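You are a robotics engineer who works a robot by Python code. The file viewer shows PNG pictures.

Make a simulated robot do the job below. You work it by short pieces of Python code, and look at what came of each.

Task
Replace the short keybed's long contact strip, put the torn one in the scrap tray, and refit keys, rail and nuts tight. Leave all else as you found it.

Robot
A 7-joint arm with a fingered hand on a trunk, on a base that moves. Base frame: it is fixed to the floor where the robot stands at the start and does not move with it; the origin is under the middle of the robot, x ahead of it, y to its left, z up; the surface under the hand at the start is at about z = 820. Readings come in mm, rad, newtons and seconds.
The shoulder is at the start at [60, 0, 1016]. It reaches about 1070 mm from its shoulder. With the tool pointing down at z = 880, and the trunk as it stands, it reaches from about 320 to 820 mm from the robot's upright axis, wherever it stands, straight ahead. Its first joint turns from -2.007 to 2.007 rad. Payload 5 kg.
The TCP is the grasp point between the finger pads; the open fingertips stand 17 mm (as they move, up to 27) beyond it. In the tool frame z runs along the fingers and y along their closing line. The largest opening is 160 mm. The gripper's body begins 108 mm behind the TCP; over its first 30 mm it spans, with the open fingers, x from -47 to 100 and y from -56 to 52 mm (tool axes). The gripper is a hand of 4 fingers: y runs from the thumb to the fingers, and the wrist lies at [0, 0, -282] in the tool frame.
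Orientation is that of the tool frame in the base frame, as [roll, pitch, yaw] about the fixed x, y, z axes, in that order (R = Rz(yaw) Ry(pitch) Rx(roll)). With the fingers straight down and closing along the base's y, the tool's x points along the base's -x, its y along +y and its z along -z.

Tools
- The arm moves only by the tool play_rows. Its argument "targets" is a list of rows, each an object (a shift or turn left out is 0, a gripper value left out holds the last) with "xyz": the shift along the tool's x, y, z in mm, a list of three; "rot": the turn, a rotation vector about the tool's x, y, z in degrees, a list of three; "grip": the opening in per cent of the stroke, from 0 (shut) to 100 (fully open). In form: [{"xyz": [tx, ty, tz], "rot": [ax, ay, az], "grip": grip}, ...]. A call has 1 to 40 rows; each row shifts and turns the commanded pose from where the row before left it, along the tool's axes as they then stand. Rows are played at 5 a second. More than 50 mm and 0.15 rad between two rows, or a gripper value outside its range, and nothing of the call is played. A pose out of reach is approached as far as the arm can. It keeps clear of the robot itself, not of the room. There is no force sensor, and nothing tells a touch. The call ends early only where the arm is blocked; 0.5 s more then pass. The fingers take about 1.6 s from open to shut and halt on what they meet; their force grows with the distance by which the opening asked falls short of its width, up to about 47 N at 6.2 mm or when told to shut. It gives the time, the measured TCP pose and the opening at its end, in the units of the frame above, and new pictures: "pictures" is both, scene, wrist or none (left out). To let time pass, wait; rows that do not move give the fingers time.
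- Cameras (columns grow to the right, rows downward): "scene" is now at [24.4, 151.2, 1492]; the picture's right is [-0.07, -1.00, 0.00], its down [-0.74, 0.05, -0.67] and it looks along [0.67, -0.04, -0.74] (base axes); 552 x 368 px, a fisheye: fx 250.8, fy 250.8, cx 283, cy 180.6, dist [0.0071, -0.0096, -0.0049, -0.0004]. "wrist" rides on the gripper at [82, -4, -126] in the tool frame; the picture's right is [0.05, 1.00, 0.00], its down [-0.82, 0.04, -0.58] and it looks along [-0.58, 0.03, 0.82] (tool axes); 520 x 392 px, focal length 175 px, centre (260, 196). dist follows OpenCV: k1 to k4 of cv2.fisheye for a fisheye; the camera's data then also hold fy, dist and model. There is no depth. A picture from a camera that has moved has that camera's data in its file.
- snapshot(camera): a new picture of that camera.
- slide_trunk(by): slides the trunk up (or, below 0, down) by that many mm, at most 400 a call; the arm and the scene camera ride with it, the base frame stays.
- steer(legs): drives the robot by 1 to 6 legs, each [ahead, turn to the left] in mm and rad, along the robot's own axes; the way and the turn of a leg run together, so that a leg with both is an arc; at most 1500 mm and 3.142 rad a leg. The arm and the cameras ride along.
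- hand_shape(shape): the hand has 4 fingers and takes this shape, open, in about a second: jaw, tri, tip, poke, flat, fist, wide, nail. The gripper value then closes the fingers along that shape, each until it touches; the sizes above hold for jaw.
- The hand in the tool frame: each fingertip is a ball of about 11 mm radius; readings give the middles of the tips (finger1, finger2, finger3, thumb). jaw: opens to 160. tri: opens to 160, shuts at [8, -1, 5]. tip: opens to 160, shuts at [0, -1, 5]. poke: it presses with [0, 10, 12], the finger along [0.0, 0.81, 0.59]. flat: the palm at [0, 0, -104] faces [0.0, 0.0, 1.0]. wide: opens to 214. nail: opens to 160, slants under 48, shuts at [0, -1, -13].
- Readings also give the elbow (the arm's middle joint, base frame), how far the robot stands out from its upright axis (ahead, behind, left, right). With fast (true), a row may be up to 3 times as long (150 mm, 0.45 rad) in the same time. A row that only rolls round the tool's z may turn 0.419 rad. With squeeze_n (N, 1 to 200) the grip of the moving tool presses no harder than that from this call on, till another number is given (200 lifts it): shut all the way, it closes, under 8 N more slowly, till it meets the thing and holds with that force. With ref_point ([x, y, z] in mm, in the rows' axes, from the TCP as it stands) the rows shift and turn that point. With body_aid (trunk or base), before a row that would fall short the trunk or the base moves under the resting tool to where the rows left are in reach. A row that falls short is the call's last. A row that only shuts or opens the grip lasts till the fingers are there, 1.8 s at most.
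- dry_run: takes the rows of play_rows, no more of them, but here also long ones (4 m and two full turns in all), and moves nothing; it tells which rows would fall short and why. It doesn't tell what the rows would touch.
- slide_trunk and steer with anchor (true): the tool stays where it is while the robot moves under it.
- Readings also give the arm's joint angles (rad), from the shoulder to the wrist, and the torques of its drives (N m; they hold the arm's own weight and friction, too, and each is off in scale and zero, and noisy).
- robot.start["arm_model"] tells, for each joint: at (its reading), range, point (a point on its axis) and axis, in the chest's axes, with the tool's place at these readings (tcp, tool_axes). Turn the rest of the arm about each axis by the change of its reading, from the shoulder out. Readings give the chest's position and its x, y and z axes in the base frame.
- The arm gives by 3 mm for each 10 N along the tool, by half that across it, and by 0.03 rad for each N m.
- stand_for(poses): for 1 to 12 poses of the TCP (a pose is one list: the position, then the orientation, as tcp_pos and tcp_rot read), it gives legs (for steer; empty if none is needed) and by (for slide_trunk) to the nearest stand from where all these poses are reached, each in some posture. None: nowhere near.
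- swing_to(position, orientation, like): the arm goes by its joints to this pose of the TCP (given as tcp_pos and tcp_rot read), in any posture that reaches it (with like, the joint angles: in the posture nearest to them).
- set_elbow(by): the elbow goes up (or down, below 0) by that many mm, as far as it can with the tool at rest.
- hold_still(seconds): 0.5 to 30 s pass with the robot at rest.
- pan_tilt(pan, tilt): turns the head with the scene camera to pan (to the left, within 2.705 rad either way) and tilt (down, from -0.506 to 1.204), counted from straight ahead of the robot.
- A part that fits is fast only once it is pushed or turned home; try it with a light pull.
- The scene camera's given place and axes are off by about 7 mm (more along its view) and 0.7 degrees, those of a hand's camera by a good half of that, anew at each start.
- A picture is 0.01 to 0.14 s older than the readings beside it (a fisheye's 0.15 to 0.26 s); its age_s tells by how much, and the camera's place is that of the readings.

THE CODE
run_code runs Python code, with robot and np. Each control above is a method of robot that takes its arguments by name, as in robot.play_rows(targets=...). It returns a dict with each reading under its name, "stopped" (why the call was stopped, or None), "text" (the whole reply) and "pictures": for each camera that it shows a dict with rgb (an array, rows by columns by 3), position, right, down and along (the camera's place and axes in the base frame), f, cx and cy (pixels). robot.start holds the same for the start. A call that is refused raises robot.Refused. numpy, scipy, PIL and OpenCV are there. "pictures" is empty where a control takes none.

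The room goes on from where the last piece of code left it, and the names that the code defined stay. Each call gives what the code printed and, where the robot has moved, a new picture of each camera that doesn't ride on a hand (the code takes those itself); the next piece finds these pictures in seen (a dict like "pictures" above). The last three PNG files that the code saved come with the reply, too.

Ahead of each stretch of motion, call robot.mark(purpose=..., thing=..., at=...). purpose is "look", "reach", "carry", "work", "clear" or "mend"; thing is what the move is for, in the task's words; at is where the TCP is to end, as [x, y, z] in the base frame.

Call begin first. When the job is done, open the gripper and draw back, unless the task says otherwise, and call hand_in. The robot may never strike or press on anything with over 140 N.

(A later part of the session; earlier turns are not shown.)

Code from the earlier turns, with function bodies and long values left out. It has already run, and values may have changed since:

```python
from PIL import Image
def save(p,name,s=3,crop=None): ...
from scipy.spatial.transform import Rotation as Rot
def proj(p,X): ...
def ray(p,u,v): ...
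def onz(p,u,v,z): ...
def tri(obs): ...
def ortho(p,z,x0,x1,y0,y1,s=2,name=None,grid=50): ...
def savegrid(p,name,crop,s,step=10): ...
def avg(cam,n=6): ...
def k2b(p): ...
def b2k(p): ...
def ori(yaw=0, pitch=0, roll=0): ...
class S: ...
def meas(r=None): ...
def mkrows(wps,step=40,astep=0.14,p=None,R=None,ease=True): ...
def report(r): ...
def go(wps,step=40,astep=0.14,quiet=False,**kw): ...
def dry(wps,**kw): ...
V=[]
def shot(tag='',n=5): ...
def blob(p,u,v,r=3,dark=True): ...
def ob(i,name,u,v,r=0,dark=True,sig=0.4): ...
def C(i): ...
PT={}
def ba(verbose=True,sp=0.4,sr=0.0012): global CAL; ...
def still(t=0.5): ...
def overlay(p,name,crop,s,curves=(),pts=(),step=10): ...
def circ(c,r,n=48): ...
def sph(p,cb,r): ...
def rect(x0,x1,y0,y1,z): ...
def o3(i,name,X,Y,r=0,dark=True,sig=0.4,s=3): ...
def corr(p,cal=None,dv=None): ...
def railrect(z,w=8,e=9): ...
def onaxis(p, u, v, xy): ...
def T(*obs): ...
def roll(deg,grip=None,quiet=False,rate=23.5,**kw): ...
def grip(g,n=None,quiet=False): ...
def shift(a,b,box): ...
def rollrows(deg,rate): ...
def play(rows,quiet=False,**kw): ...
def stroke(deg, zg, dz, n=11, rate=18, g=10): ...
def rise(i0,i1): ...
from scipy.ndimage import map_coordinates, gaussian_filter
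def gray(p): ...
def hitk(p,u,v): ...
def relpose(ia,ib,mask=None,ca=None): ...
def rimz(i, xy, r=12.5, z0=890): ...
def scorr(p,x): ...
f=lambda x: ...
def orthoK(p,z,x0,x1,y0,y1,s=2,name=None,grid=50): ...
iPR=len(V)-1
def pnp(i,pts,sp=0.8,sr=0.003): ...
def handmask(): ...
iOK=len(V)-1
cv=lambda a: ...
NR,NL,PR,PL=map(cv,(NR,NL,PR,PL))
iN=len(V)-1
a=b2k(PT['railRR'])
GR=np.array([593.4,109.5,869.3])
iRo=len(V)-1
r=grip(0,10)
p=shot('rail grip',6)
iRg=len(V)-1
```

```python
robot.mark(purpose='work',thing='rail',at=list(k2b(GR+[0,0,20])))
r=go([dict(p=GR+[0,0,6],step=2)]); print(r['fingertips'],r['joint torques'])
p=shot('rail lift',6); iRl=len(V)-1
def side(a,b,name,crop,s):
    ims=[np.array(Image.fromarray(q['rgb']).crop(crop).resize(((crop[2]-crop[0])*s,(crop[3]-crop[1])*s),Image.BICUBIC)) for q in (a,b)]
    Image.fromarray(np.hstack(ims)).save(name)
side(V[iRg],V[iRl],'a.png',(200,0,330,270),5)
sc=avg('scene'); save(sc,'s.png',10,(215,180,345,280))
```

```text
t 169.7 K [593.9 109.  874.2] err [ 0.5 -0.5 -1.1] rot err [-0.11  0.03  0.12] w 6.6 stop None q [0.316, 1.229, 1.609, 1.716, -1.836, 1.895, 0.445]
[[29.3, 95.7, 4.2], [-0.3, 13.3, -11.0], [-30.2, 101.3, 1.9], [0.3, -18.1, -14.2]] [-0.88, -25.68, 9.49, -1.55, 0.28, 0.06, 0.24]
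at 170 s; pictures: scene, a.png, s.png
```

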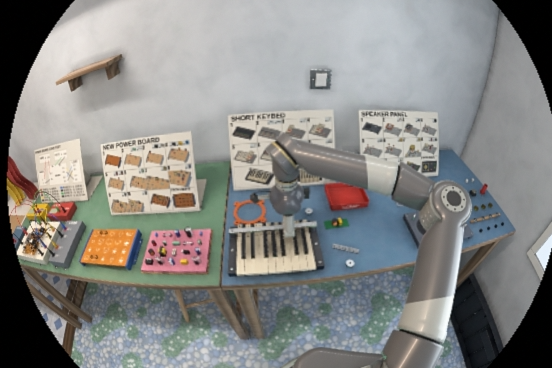

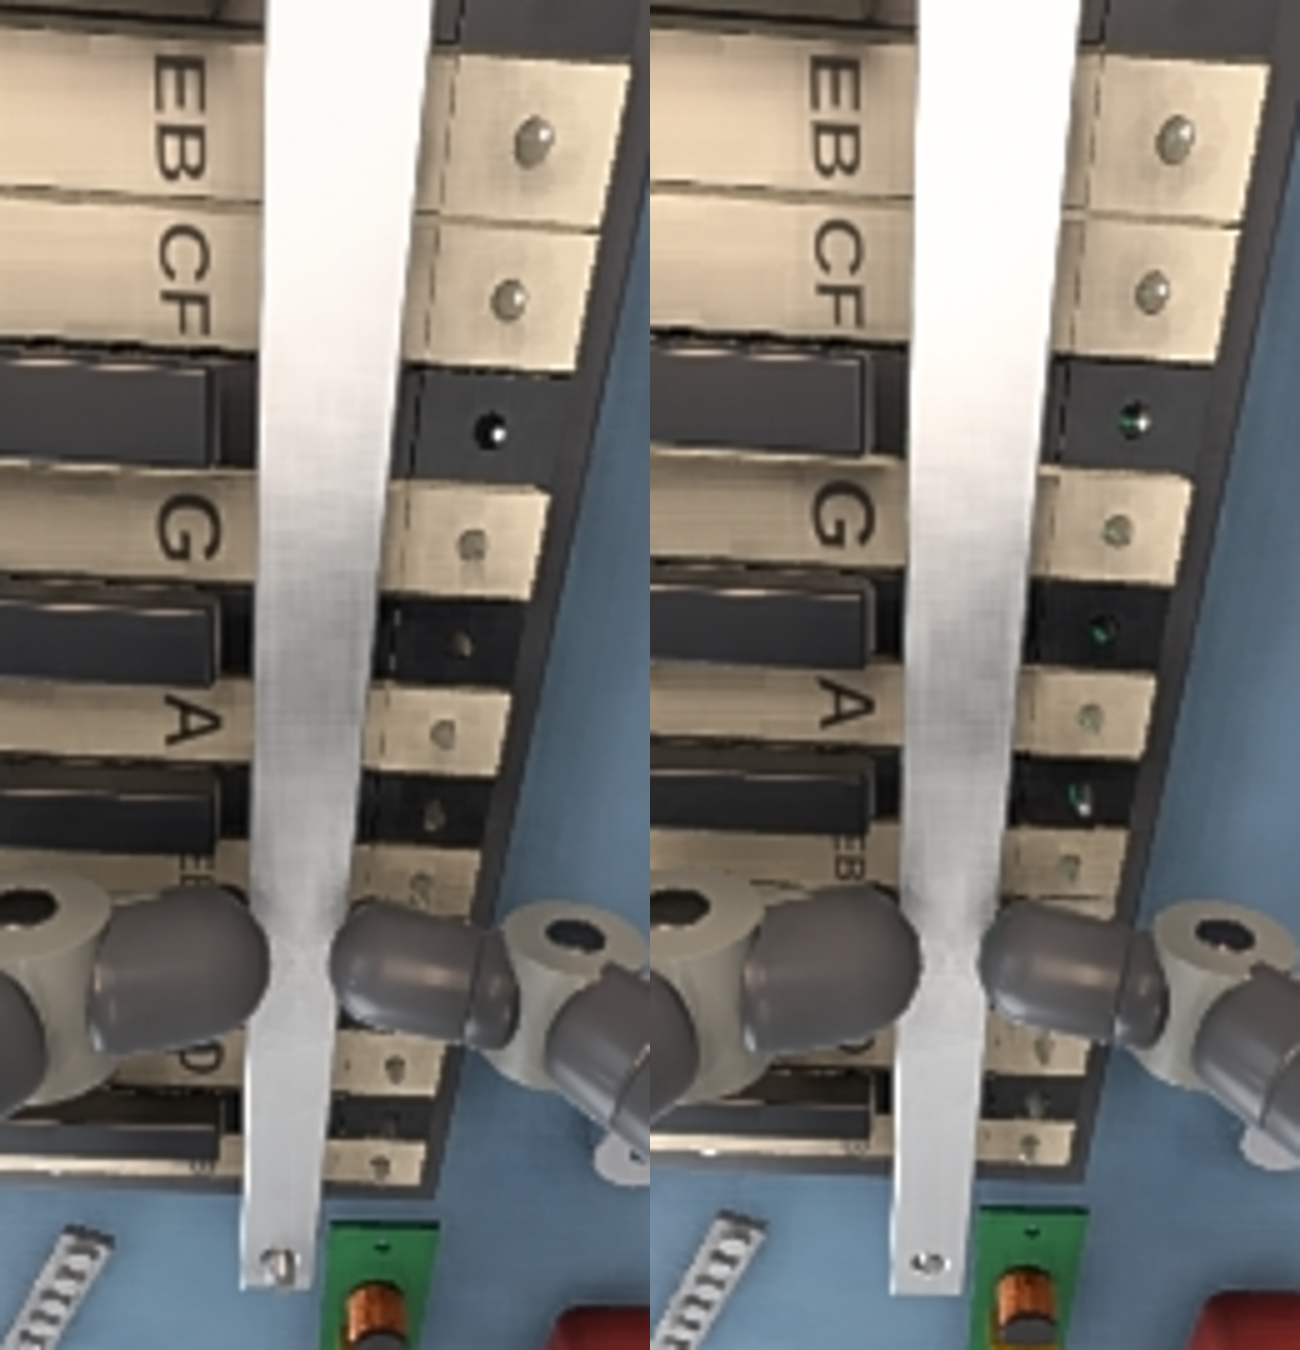

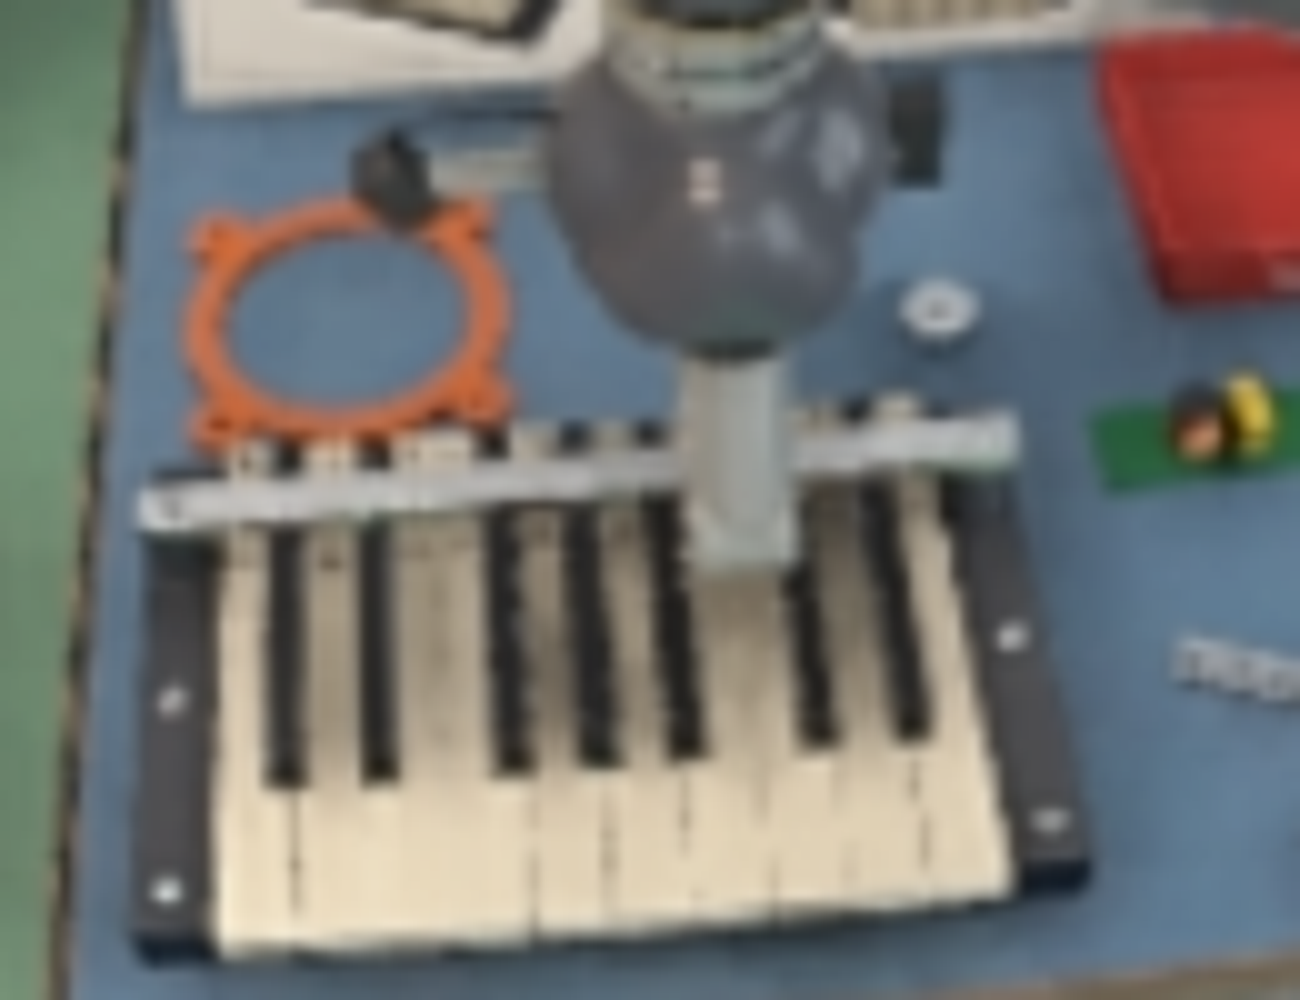

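```python
def edges(p,row,u0,u1,ch=2):
    g=p['rgb'][row-1:row+2,:,ch].astype(float).mean(0); us=np.arange(u0,u1,0.05); a=map_coordinates(g,[us],order=3); d=np.gradient(gaussian_filter(a,8))
    return us[np.argmax(d)],us[np.argmin(d)]
def railw(i):
    out=[]
    for row,u0,u1 in ((5,248,291),(50,248,287),(235,243,270)):
        a,b=edges(V[i],row,u0,u1); out.append((round(a,2),round(b-a,2)))
    g=V[i]['rgb'][:,254:258,0].astype(float).mean(1); vs=np.arange(255,275,0.05); d=np.gradient(gaussian_filter(map_coordinates(g,[vs],order=3),8))
    return out,round(vs[np.argmin(d)],2)
r=go([dict(p=GR+[0,0,11],step=2)]); print(r['fingertips'],r['joint torques'])
p=shot('rail lift2',6); iRl2=len(V)-1
for i in (iRo,iRg,iRl,iRl2): print(railw(i))
side(V[iRl],V[iRl2],'a.png',(200,0,330,270),5)
sc=avg('scene'); save(sc,'s.png',10,(215,180,345,280))
```

```text
t 170.6 K [594.3 108.7 879.4] err [ 0.9 -0.8 -0.9] rot err [-0.23  0.03  0.24] w 6.4 stop None q [0.316, 1.22, 1.613, 1.71, -1.831, 1.901, 0.438]
[[30.2, 95.1, 5.1], [-0.3, 13.3, -11.0], [-30.7, 100.7, 3.0], [-0.9, -17.9, -13.5]] [-1.12, -25.13, 8.58, -2.49, 0.11, 0.0, 0.14]
([(np.float64(253.5), np.float64(33.05)), (np.float64(252.6), np.float64(29.0)), (np.float64(248.35), np.float64(15.75))], np.float64(256.3))
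([(np.float64(252.65), np.float64(32.95)), (np.float64(252.3), np.float64(28.95)), (np.float64(248.3), np.float64(15.3))], np.float64(258.5))
([(np.float64(253.25), np.float64(31.95)), (np.float64(252.45), np.float64(28.2)), (np.float64(248.3), np.float64(15.8))], np.float64(258.45))
([(np.float64(253.4), np.float64(31.2)), (np.float64(252.5), np.float64(28.05)), (np.float64(247.75), np.float64(16.1))], np.float64(256.8))
at 171 s; pictures: scene, a.png, s.png
```

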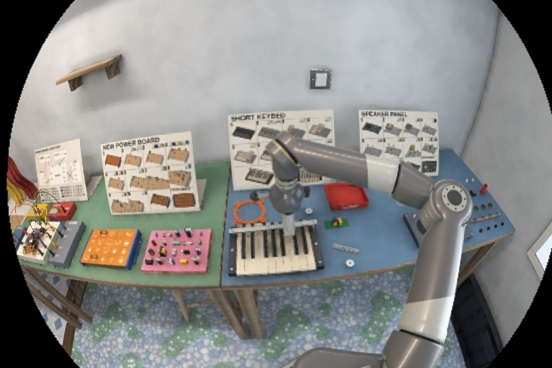

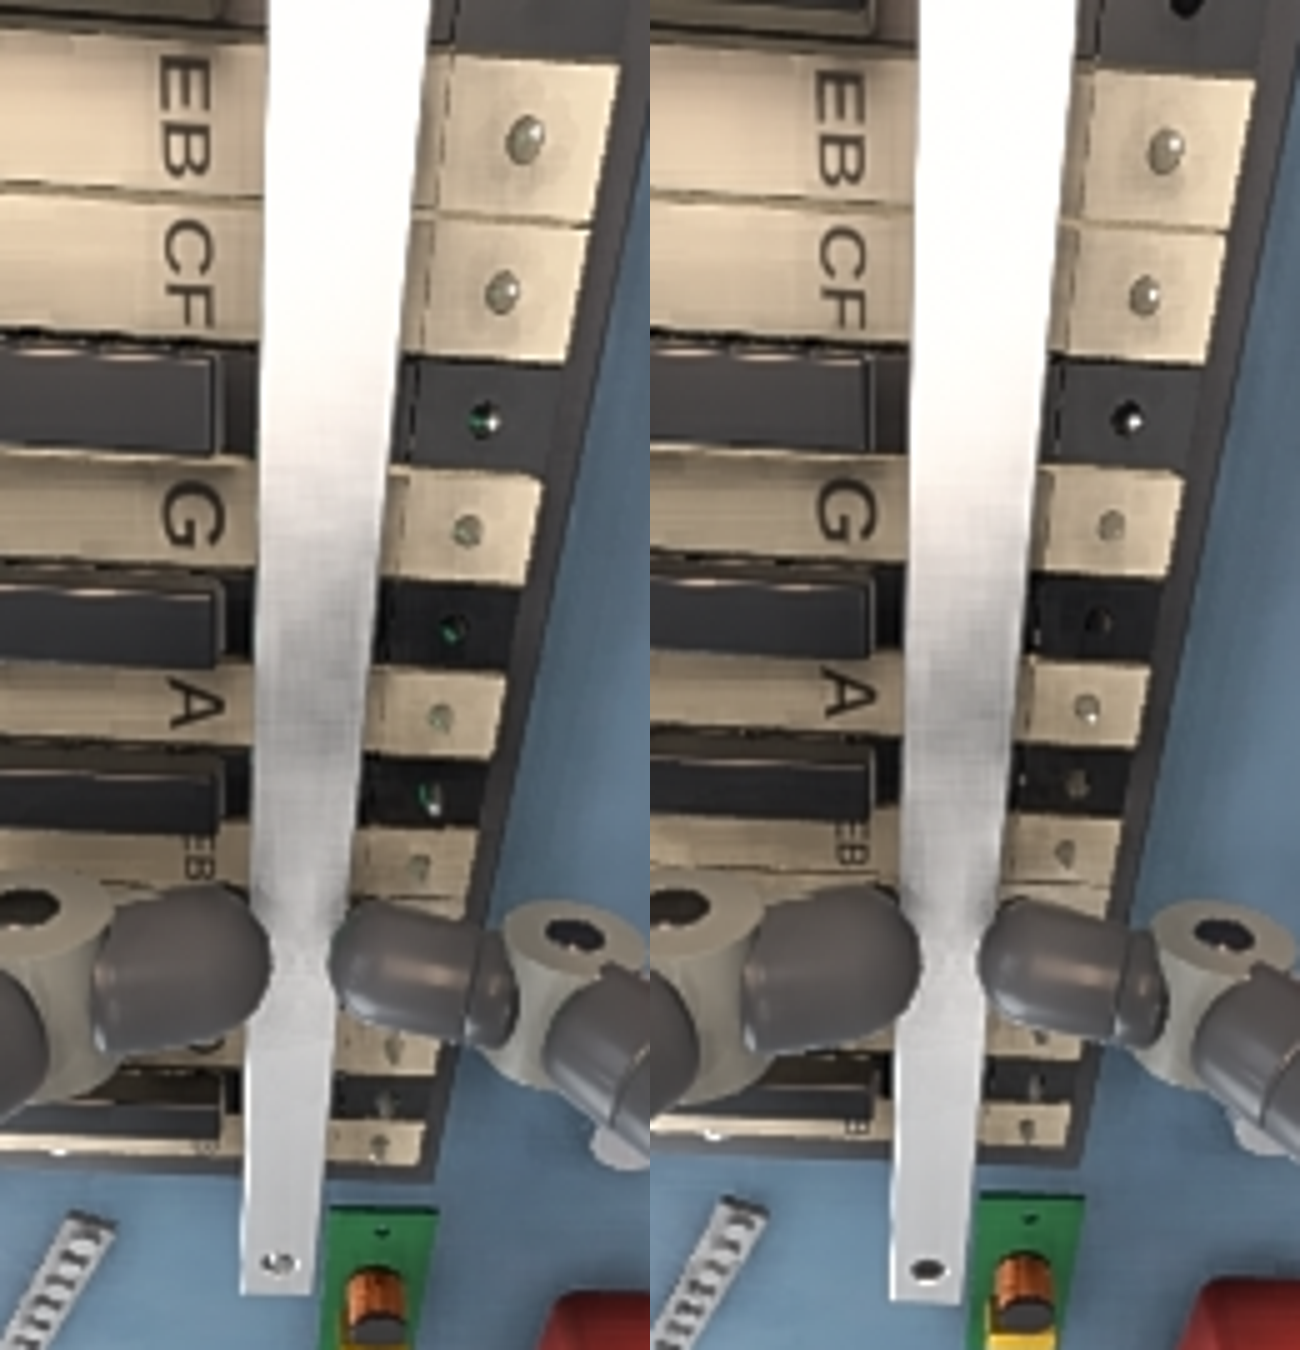

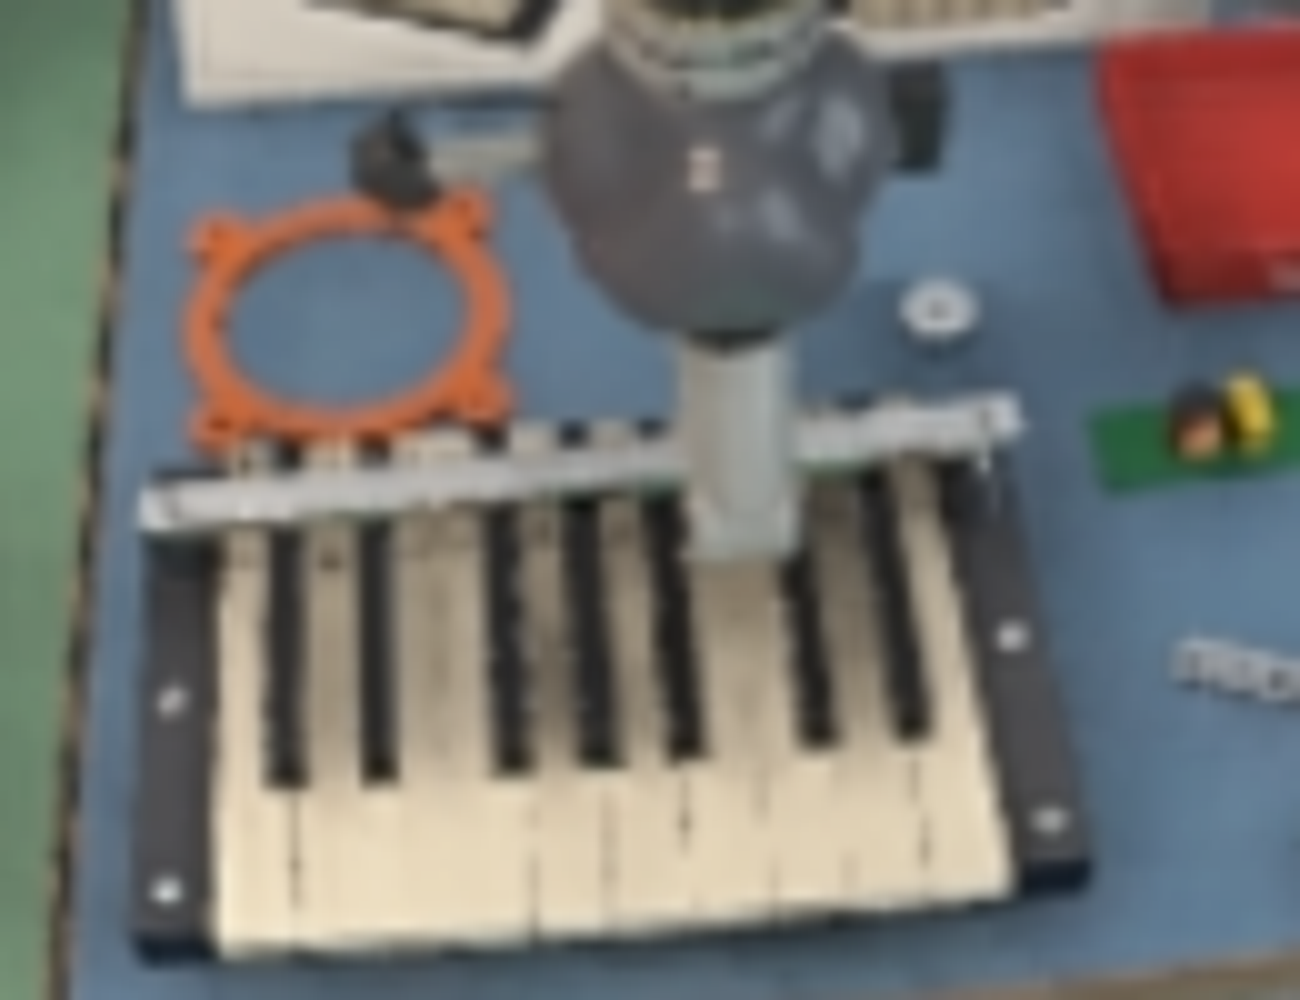

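```python
r=play([{'grip':0},{}],squeeze_n=28); print(r['fingertips'],r['joint torques'])
p=shot('rail sq',4); iRs=len(V)-1; print(railw(iRs))
r=go([dict(p=GR+[0,0,16],step=2)]); print(r['fingertips'],r['joint torques'])
p=shot('rail lift3',6); iRl3=len(V)-1; print(railw(iRl3))
side(V[iRs],V[iRl3],'a.png',(200,0,330,270),5)
sc=avg('scene'); save(sc,'s.png',10,(215,180,345,280))
```

```text
t 171.5 K [594.6 108.7 879.6] err [ 1.2 -0.8 -0.7] rot err [-0.06  0.03  0.01] w 4.2 stop None q [0.316, 1.22, 1.613, 1.709, -1.829, 1.901, 0.438]
[[30.1, 94.6, 4.1], [-0.3, 13.3, -11.0], [-30.0, 96.0, 3.7], [-0.9, -17.9, -13.5]] [-1.19, -24.7, 8.45, -1.83, 0.24, -0.09, 0.1]
([(np.float64(252.4), np.float64(31.15)), (np.float64(251.5), np.float64(28.0)), (np.float64(247.4), np.float64(15.5))], np.float64(259.65))
t 172.3 K [595.4 109.3 883.6] err [ 2.  -0.2 -1.7] rot err [-0.11 -0.03  0.01] w 3.6 stop None q [0.314, 1.211, 1.614, 1.703, -1.824, 1.906, 0.431]
[[30.1, 94.6, 4.1], [-0.3, 13.3, -11.0], [-29.7, 95.3, 3.7], [-0.9, -17.9, -13.5]] [-0.76, -24.18, 9.22, -2.46, -0.12, -0.2, 0.13]
([(np.float64(252.25), np.float64(30.9)), (np.float64(251.45), np.float64(27.7)), (np.float64(247.25), np.float64(15.55))], np.float64(260.3))
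at 172 s; pictures: scene, a.png, s.png
```

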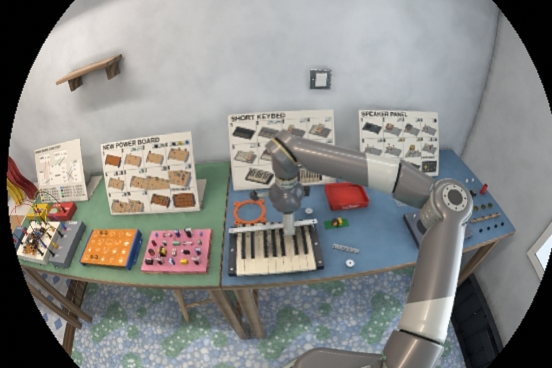

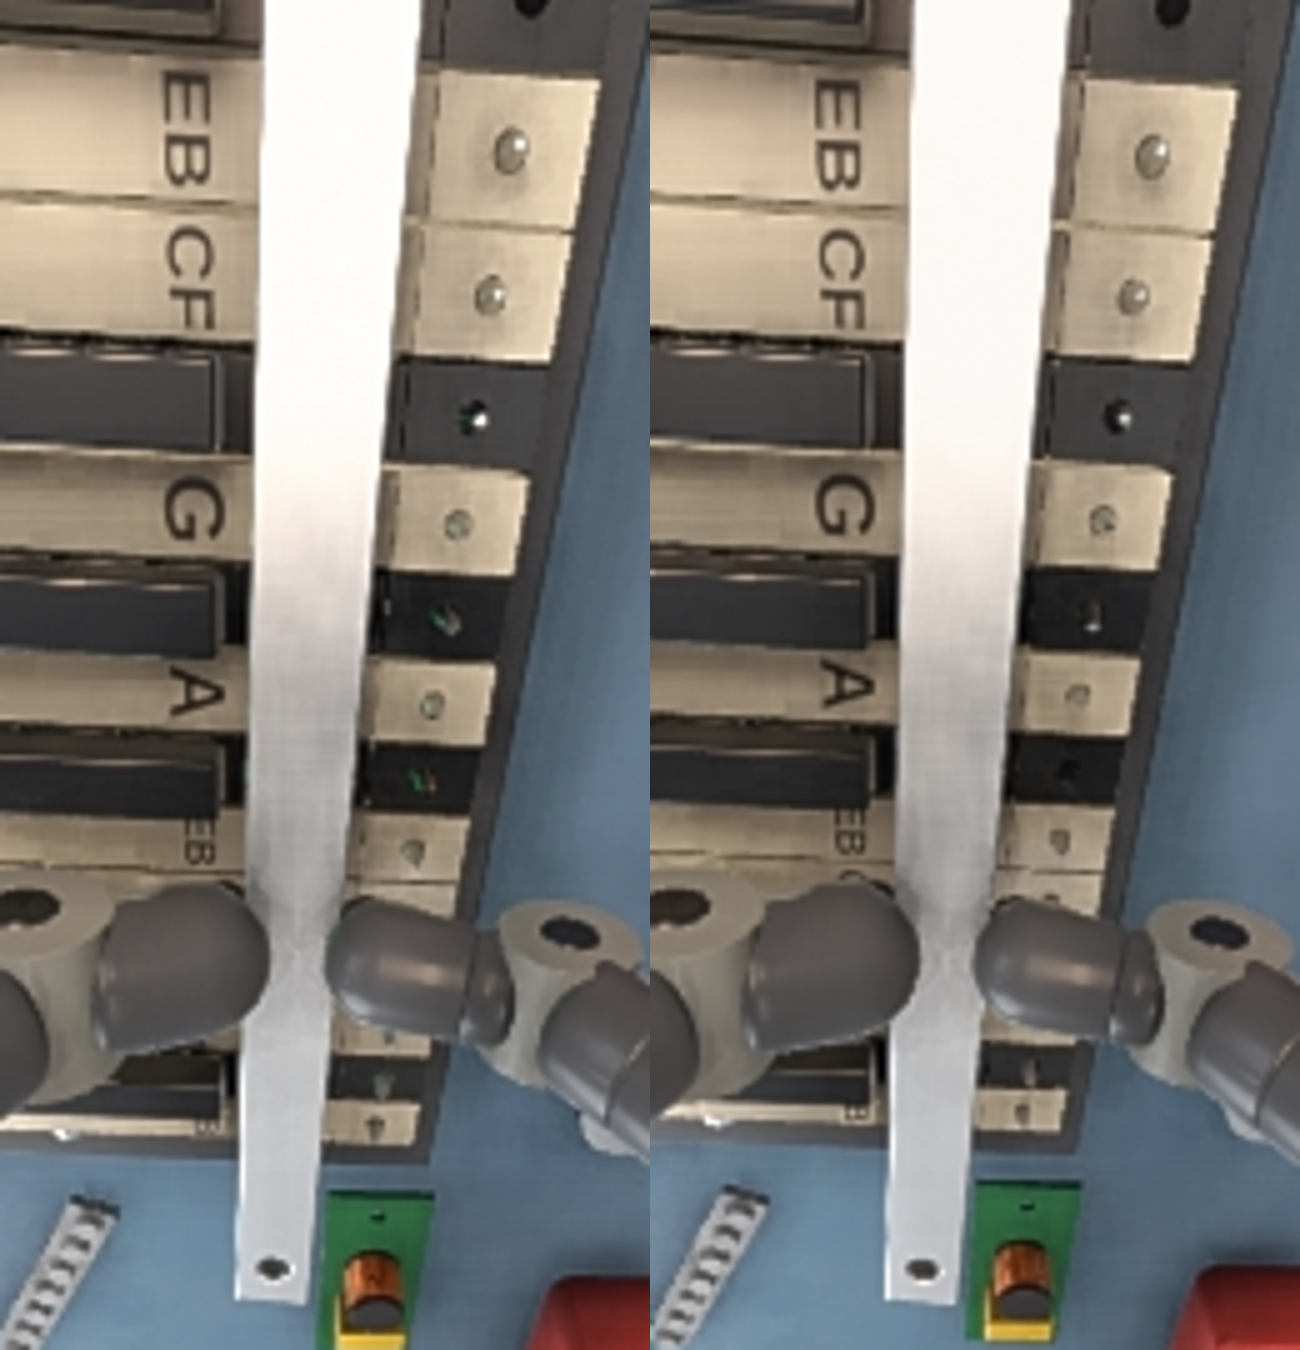

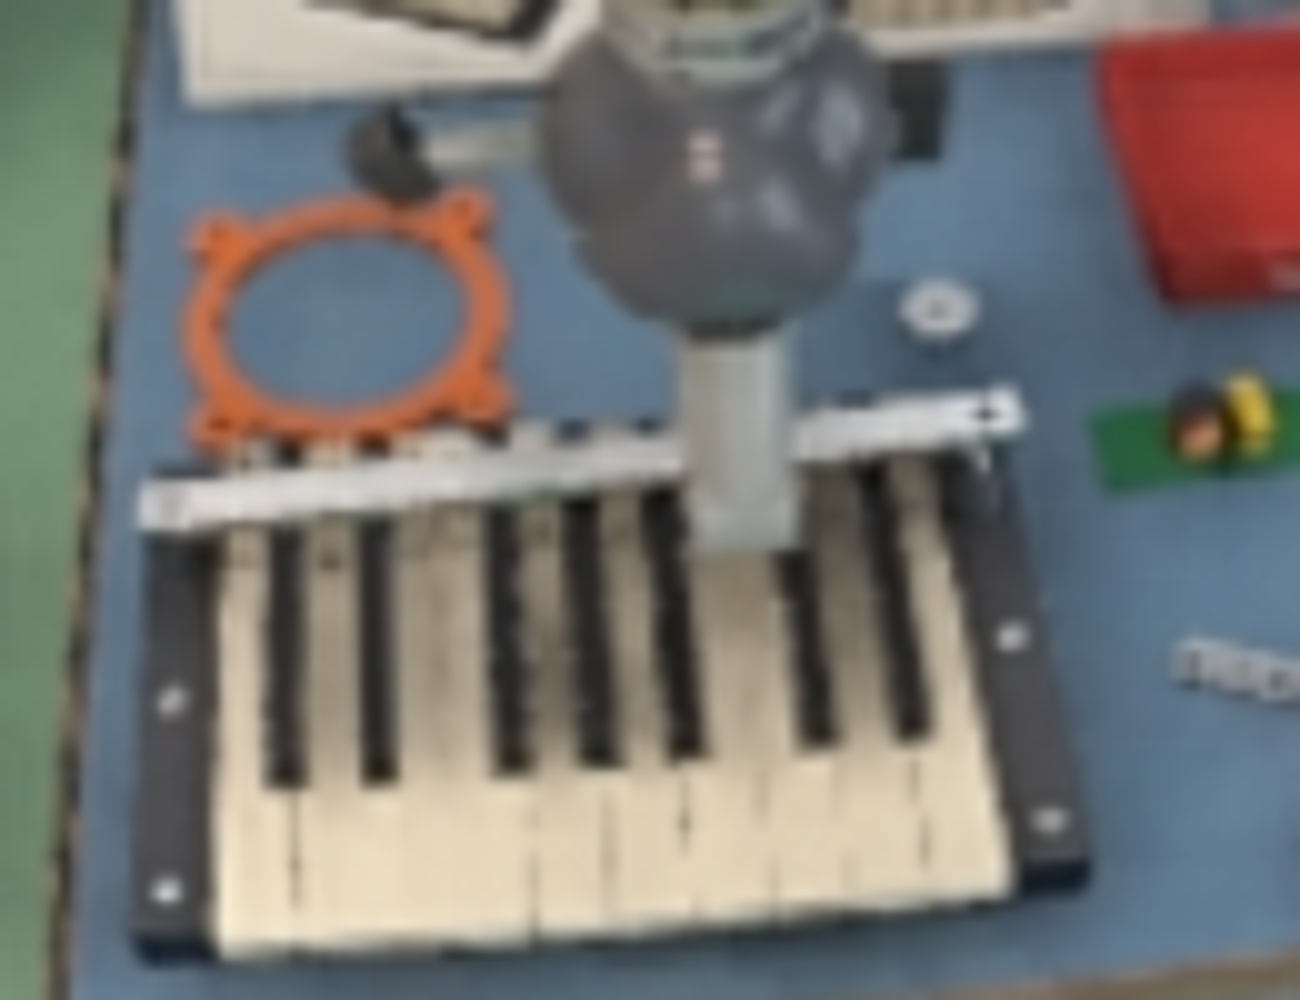

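```python
def tilt(Rm,axis,deg): return Rot.from_rotvec(k2b(axis)*np.radians(deg)).as_matrix()@Rm
r=go([dict(p=GR+[0,0,21],R=tilt(ori(-90),[1,0,0],4.5),astep=0.02)]); print(r['fingertips'],r['joint torques'])
p=shot('rail lift4',6); iRl4=len(V)-1; print(railw(iRl4))
side(V[iRl3],V[iRl4],'a.png',(200,0,330,270),5)
sc=avg('scene'); save(sc,'s.png',10,(215,180,345,280))
```

```text
t 173.5 K [593.6 109.4 889.6] err [ 0.2 -0.1 -0.7] rot err [-0.09 -0.03  0.18] w 3.3 stop None q [0.36, 1.258, 1.672, 1.717, -1.813, 1.887, 0.428]
[[30.4, 93.9, 4.2], [-0.3, 13.3, -11.0], [-29.6, 93.4, 3.4], [-0.9, -17.9, -13.5]] [-0.96, -24.11, 9.02, -1.1, -0.01, -0.42, 0.23]
([(np.float64(252.4), np.float64(30.4)), (np.float64(251.45), np.float64(27.3)), (np.float64(247.3), np.float64(15.45))], np.float64(260.5))
at 174 s; pictures: scene, a.png, s.png
```

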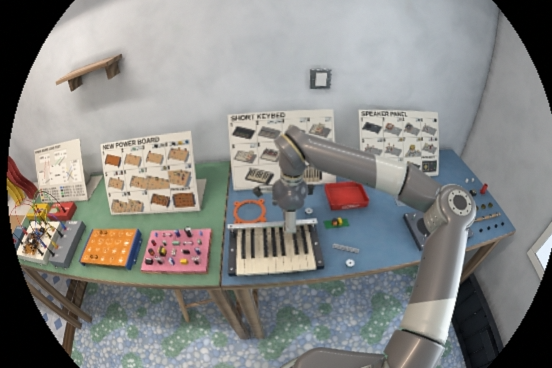

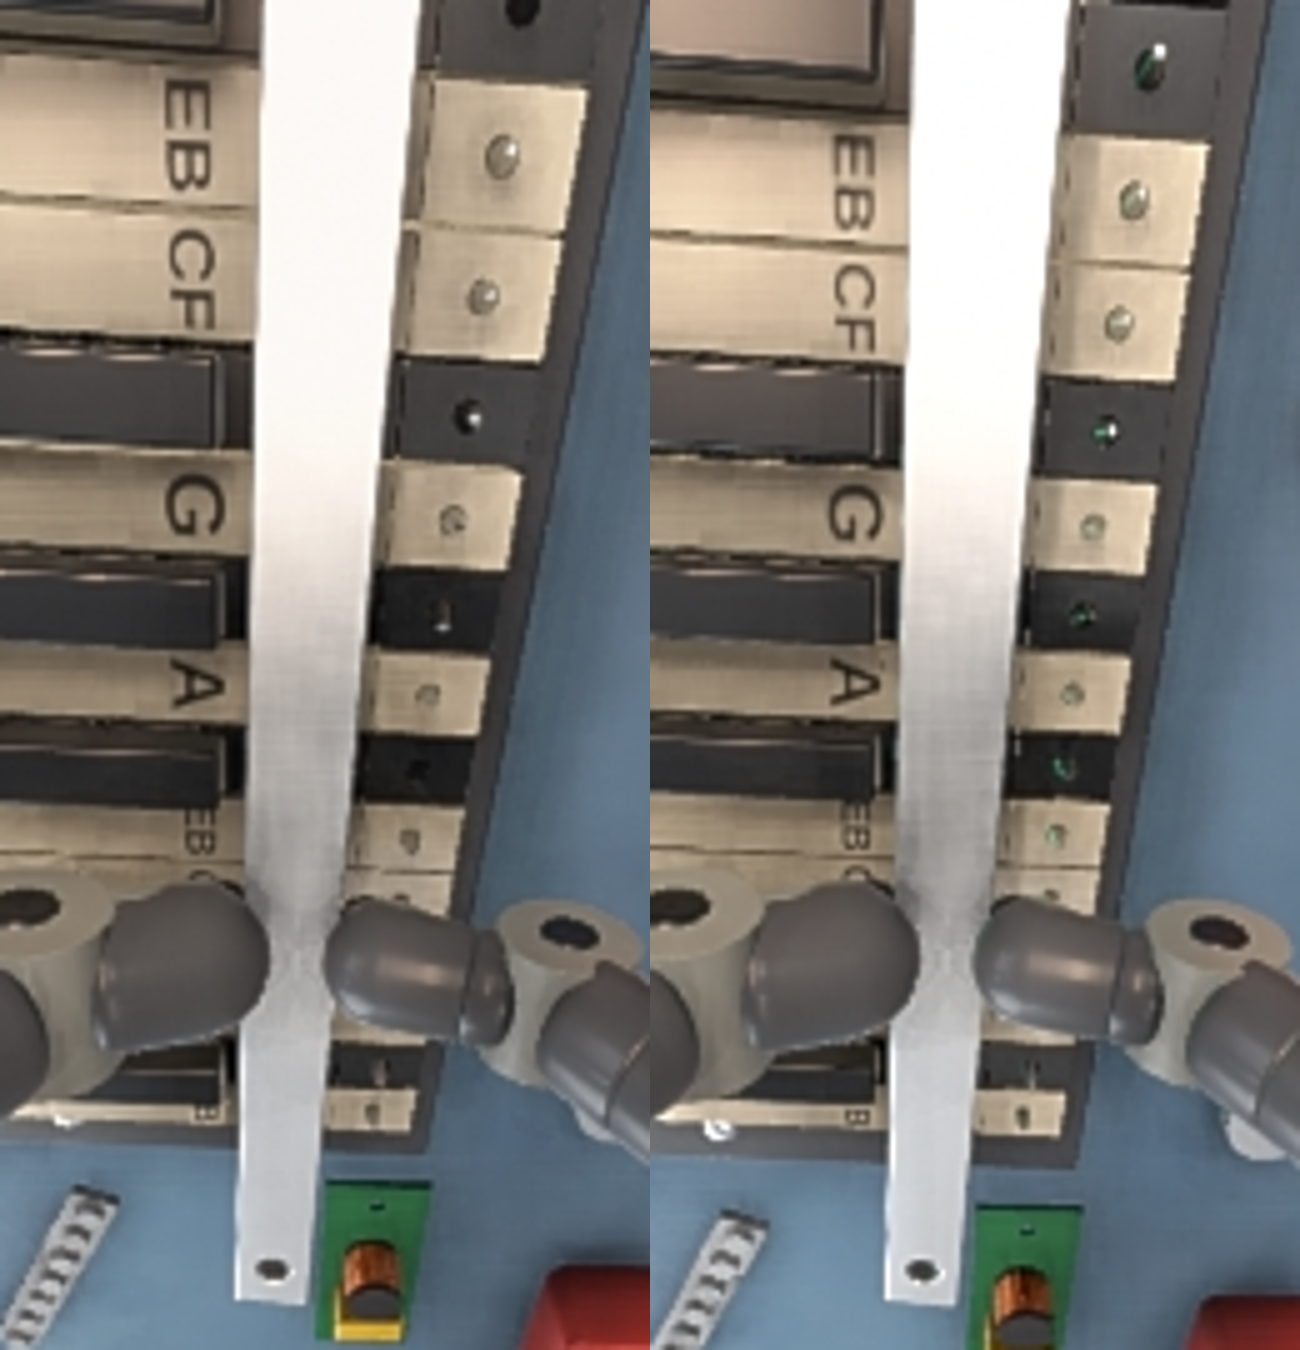

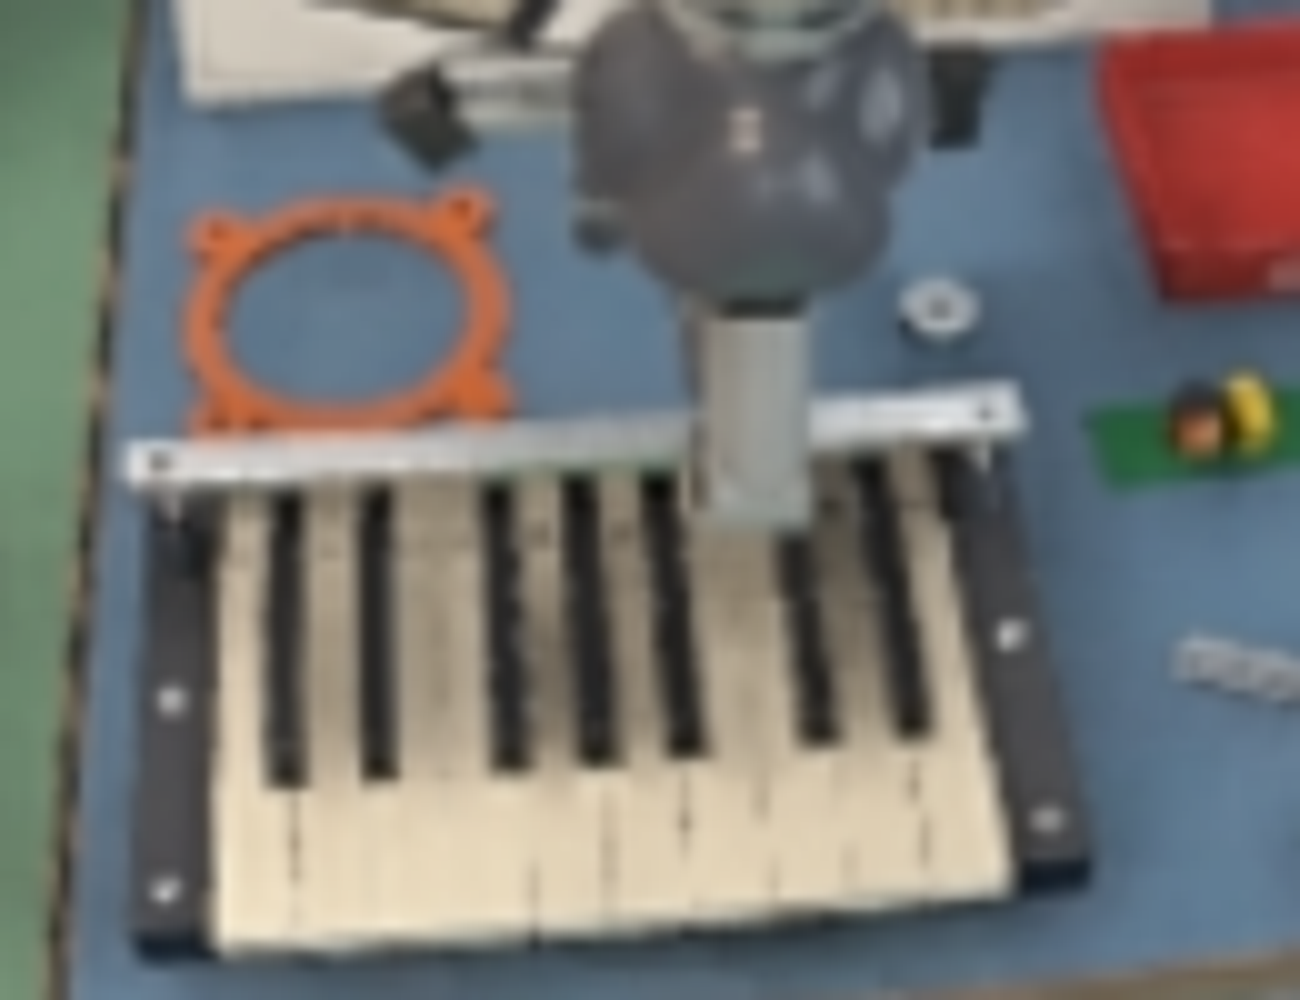

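```python
PRail=np.array([640.,-262.]); ZT=821.8
Rf=tilt(tilt(ori(0),[0,1,0],6.0),[1,0,0],8)
robot.mark(purpose='carry',thing='rail',at=list(k2b([*PRail,825])))
r=go([dict(p=[594,100,915],step=13),dict(p=[605,10,928],R=tilt(ori(-65),[0.906,0.423,0],5.5),step=30),dict(p=[635,-230,915],R=Rf,step=32),dict(p=[*PRail,880],step=24),dict(p=[*PRail,842],step=14)],squeeze_n=34)
print(r['fingertips'],r['joint torques'])
p=shot('rail over table',3); print(railw(len(V)-1)); save(p,'a.png',3)
```

```text
t 178.2 K [ 641.1 -260.9  840.9] err [ 1.1  1.1 -1.1] rot err [-0.22  0.19 -0.1 ] w 2.4 stop None q [0.691, 1.26, 1.389, 1.227, -1.703, 1.953, -2.07]
[[30.4, 93.9, 4.2], [0.4, 12.0, -11.2], [-29.6, 93.4, 3.4], [-0.9, -17.9, -13.5]] [-1.19, -31.4, 8.28, -1.81, 0.63, 0.17, 0.28]
([(np.float64(252.2), np.float64(30.4)), (np.float64(251.3), np.float64(27.3)), (np.float64(247.35), np.float64(16.1))], np.float64(261.5))
at 178 s; pictures: scene, a.png
```

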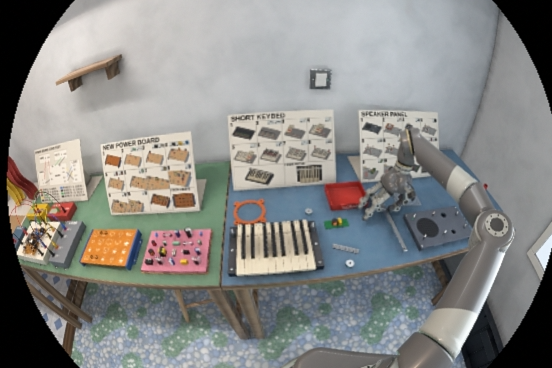

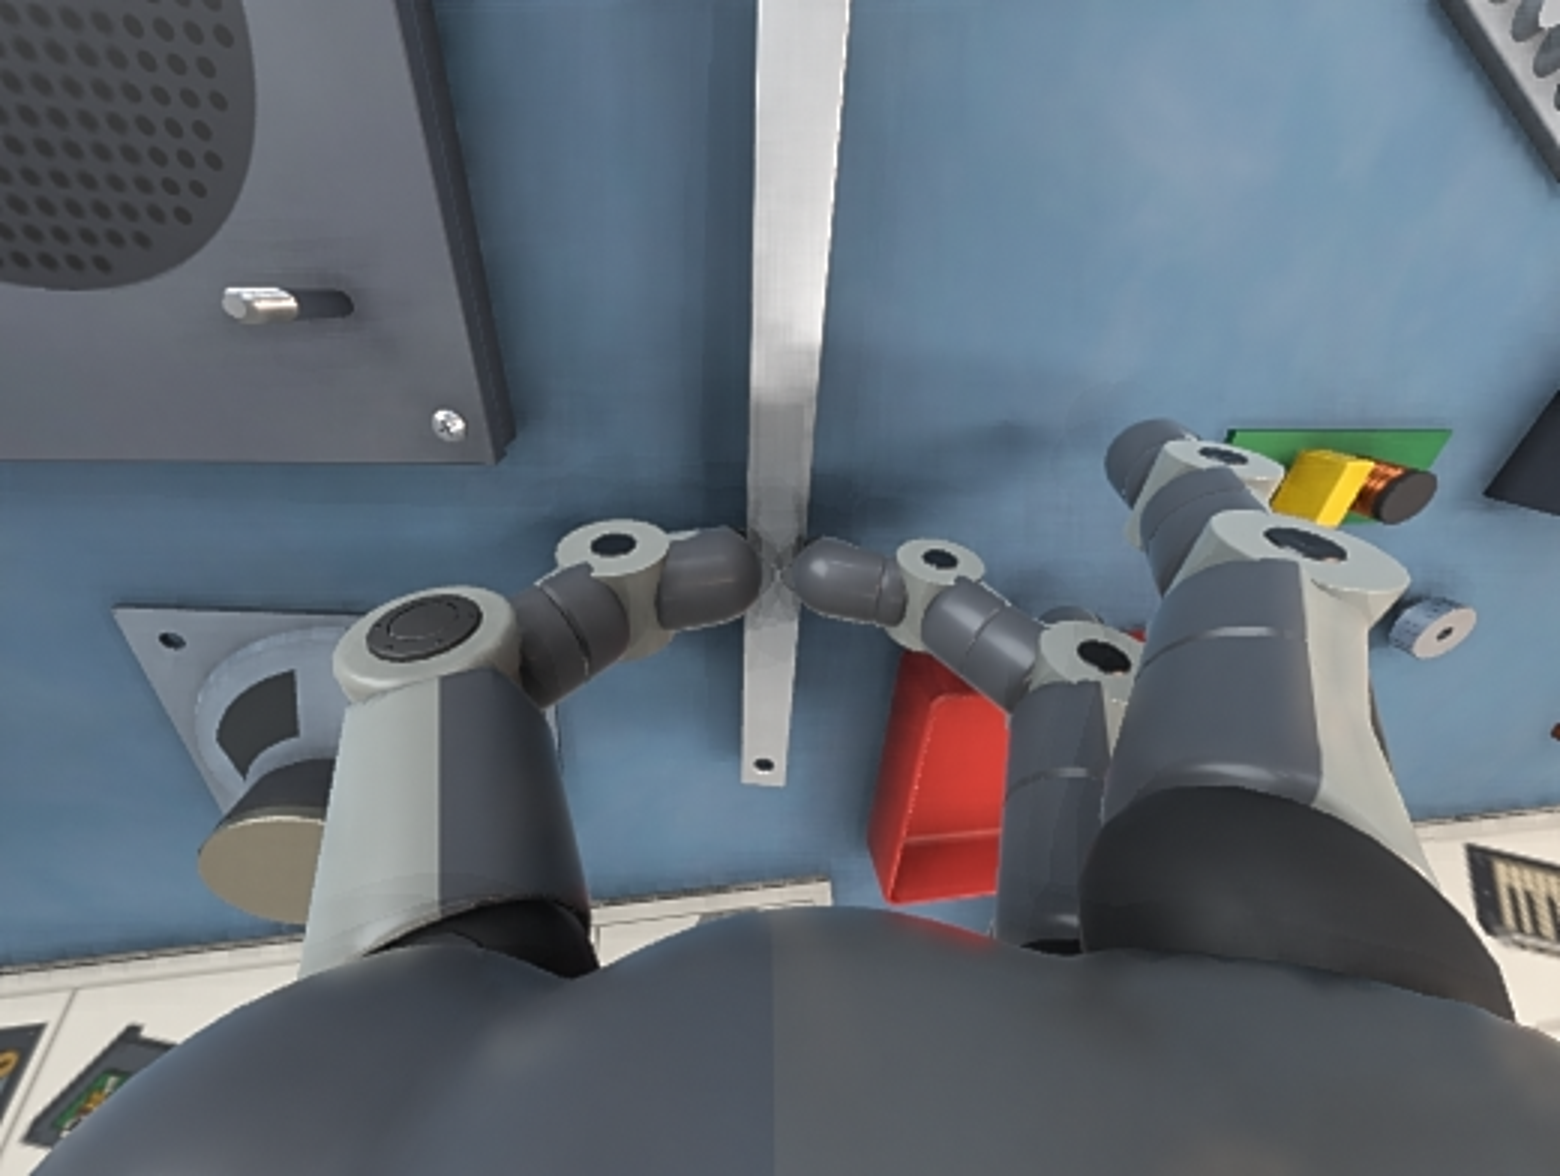

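```python
Rf=tilt(tilt(ori(0),[0,1,0],5.0),[1,0,0],8)
r=go([dict(p=[*PRail,829],R=Rf,step=7),dict(p=[*PRail,824.5],step=2.5)]); print(r['fingertips'],r['joint torques'])
p=shot('rail down',3); print(railw(len(V)-1))
robot.mark(purpose='clear',thing='rail',at=list(k2b([*PRail,900])))
grip(19); p=shot('rail rel',4); iRrel=len(V)-1; save(p,'a.png',3)
```

```text
t 179.3 K [ 642.6 -262.   825.8] err [2.6 0.  1.3] rot err [-0.09  0.09 -0.03] w 1.8 stop None q [0.709, 1.283, 1.393, 1.257, -1.703, 1.901, -2.033]
[[30.4, 93.9, 4.2], [0.0, 13.4, -8.3], [-29.6, 93.4, 3.4], [0.0, -16.3, -13.3]] [-0.55, -28.97, 7.0, -0.84, 0.65, 0.21, 0.07]
([(np.float64(253.35), np.float64(30.0)), (np.float64(252.45), np.float64(27.15)), (np.float64(249.45), np.float64(15.95))], np.float64(261.8))
t 181.0 K [ 642.3 -261.7  823.3] err [ 2.3  0.3 -1.2] rot err [-0.09  0.26  0.14] w 30.4 stop None q [0.707, 1.285, 1.389, 1.255, -1.702, 1.902, -2.037]
   tips [0.3, 26.1, -11.3] [0.1, -28.4, -14.1] tq [-0.43, -31.03, 7.43, -1.26, 0.68, 0.12, 0.18]
at 181 s; pictures: scene, a.png
```

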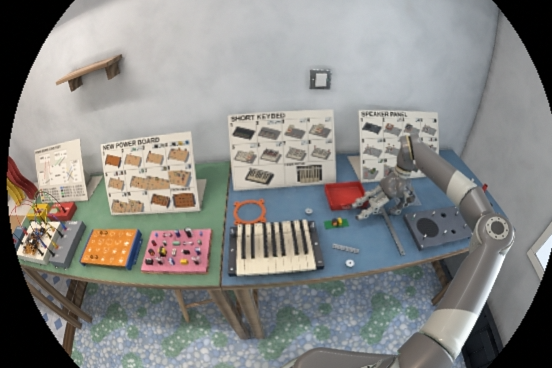

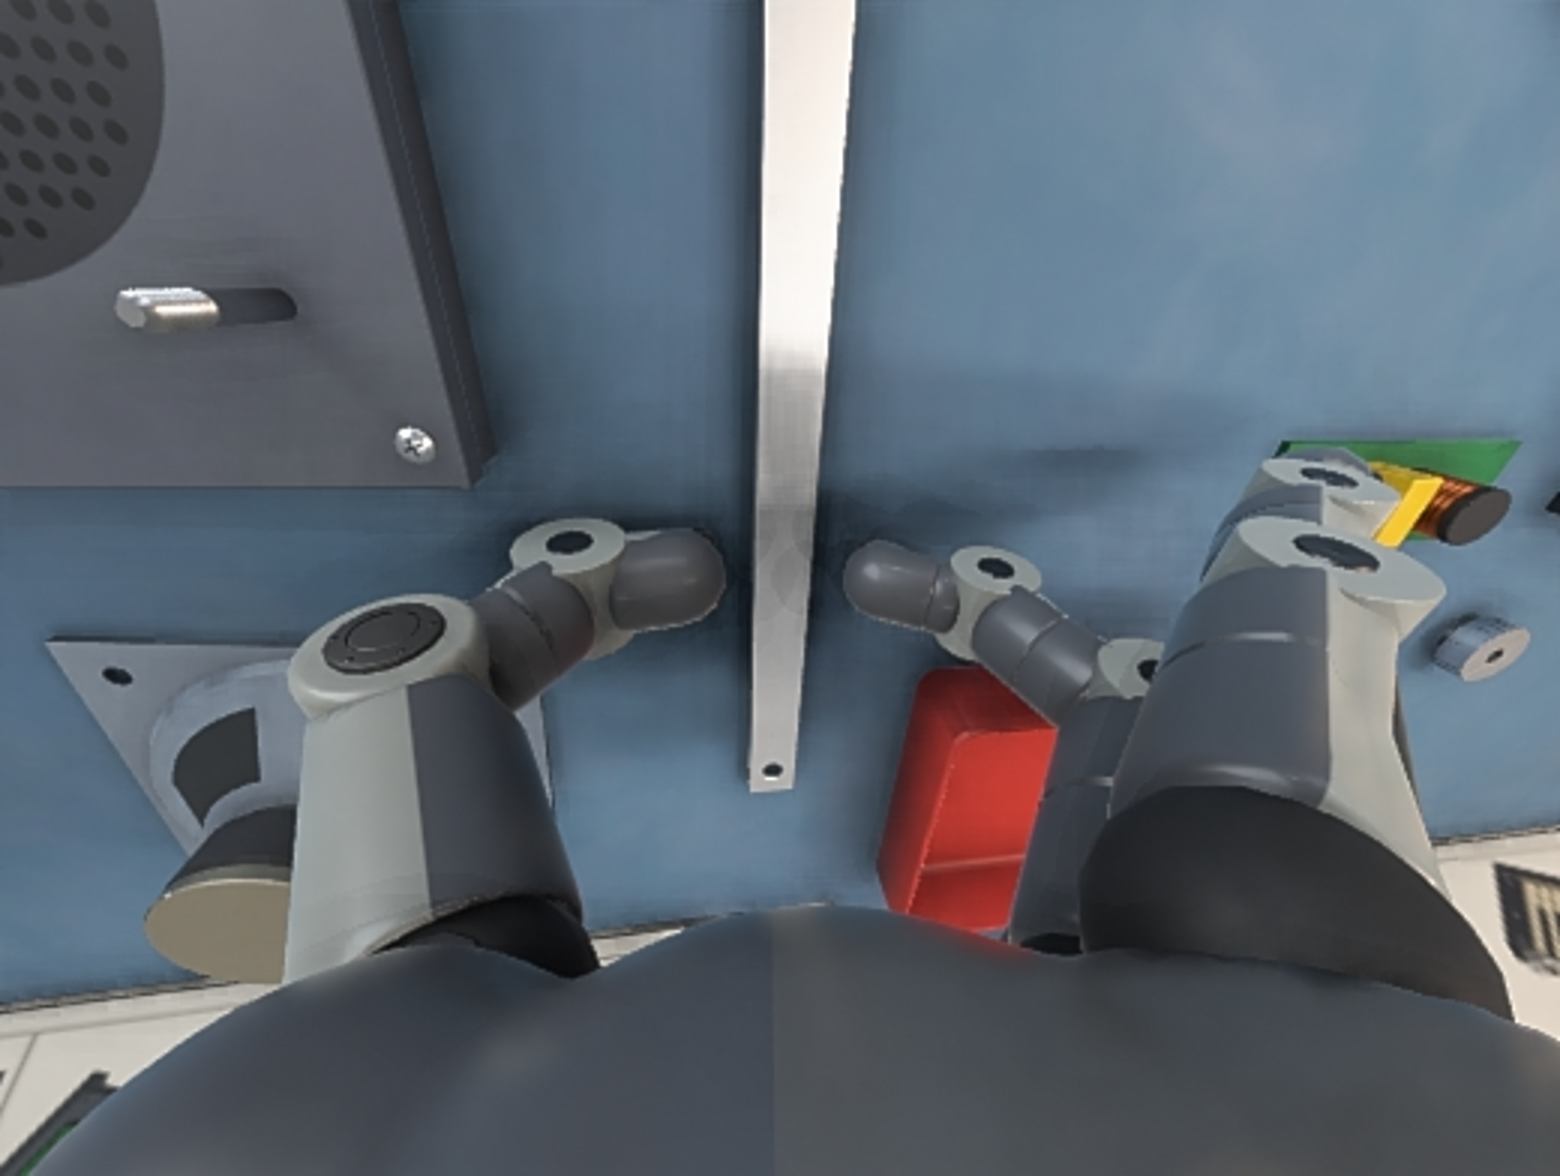

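```python
r=go([dict(p=[*PRail,845],step=12),dict(p=[630,-230,905],R=ori(-10),step=35)],quiet=True)
robot.mark(purpose='reach',thing='black key A#',at=list(k2b([537,129,884.5])))
r=go([dict(p=[537,129.1,915],R=ori(-90),step=42)])
r=robot.hand_shape(shape='tip'); S.last=r
r=go([dict(p=[537,129.1,905],g=66)]); r=grip(66)
p=shot('A# hover',8); iH=len(V)-1; save(p,'a.png',3); savegrid(p,'b.png',(170,40,400,200),7)
```

```text
t 184.8 K [537.5 129.1 912.4] err [ 0.5 -0.  -2.6] rot err [-0.23 -0.21  0.12] w 30.3 stop None q [0.344, 1.222, 1.74, 1.85, -1.852, 1.997, 0.536]
t 186.4 K [537.2 128.3 901.1] err [ 0.2 -0.8 -3.9] rot err [ 0.06 -0.15  0.18] w 134.6 stop None q [0.351, 1.236, 1.73, 1.862, -1.857, 1.977, 0.545]
t 187.5 K [537.1 128.3 901.1] err [ 0.1 -0.8 -3.9] rot err [ 0.06 -0.15  0.18] w 89.7 stop None q [0.351, 1.236, 1.731, 1.862, -1.857, 1.977, 0.545]
   tips [-0.6, 46.5, 5.9] [0.1, -58.6, 4.5] tq [-1.33, -22.18, 8.31, -2.15, -0.16, -0.09, 0.21]
at 188 s; pictures: scene, a.png, b.png
```

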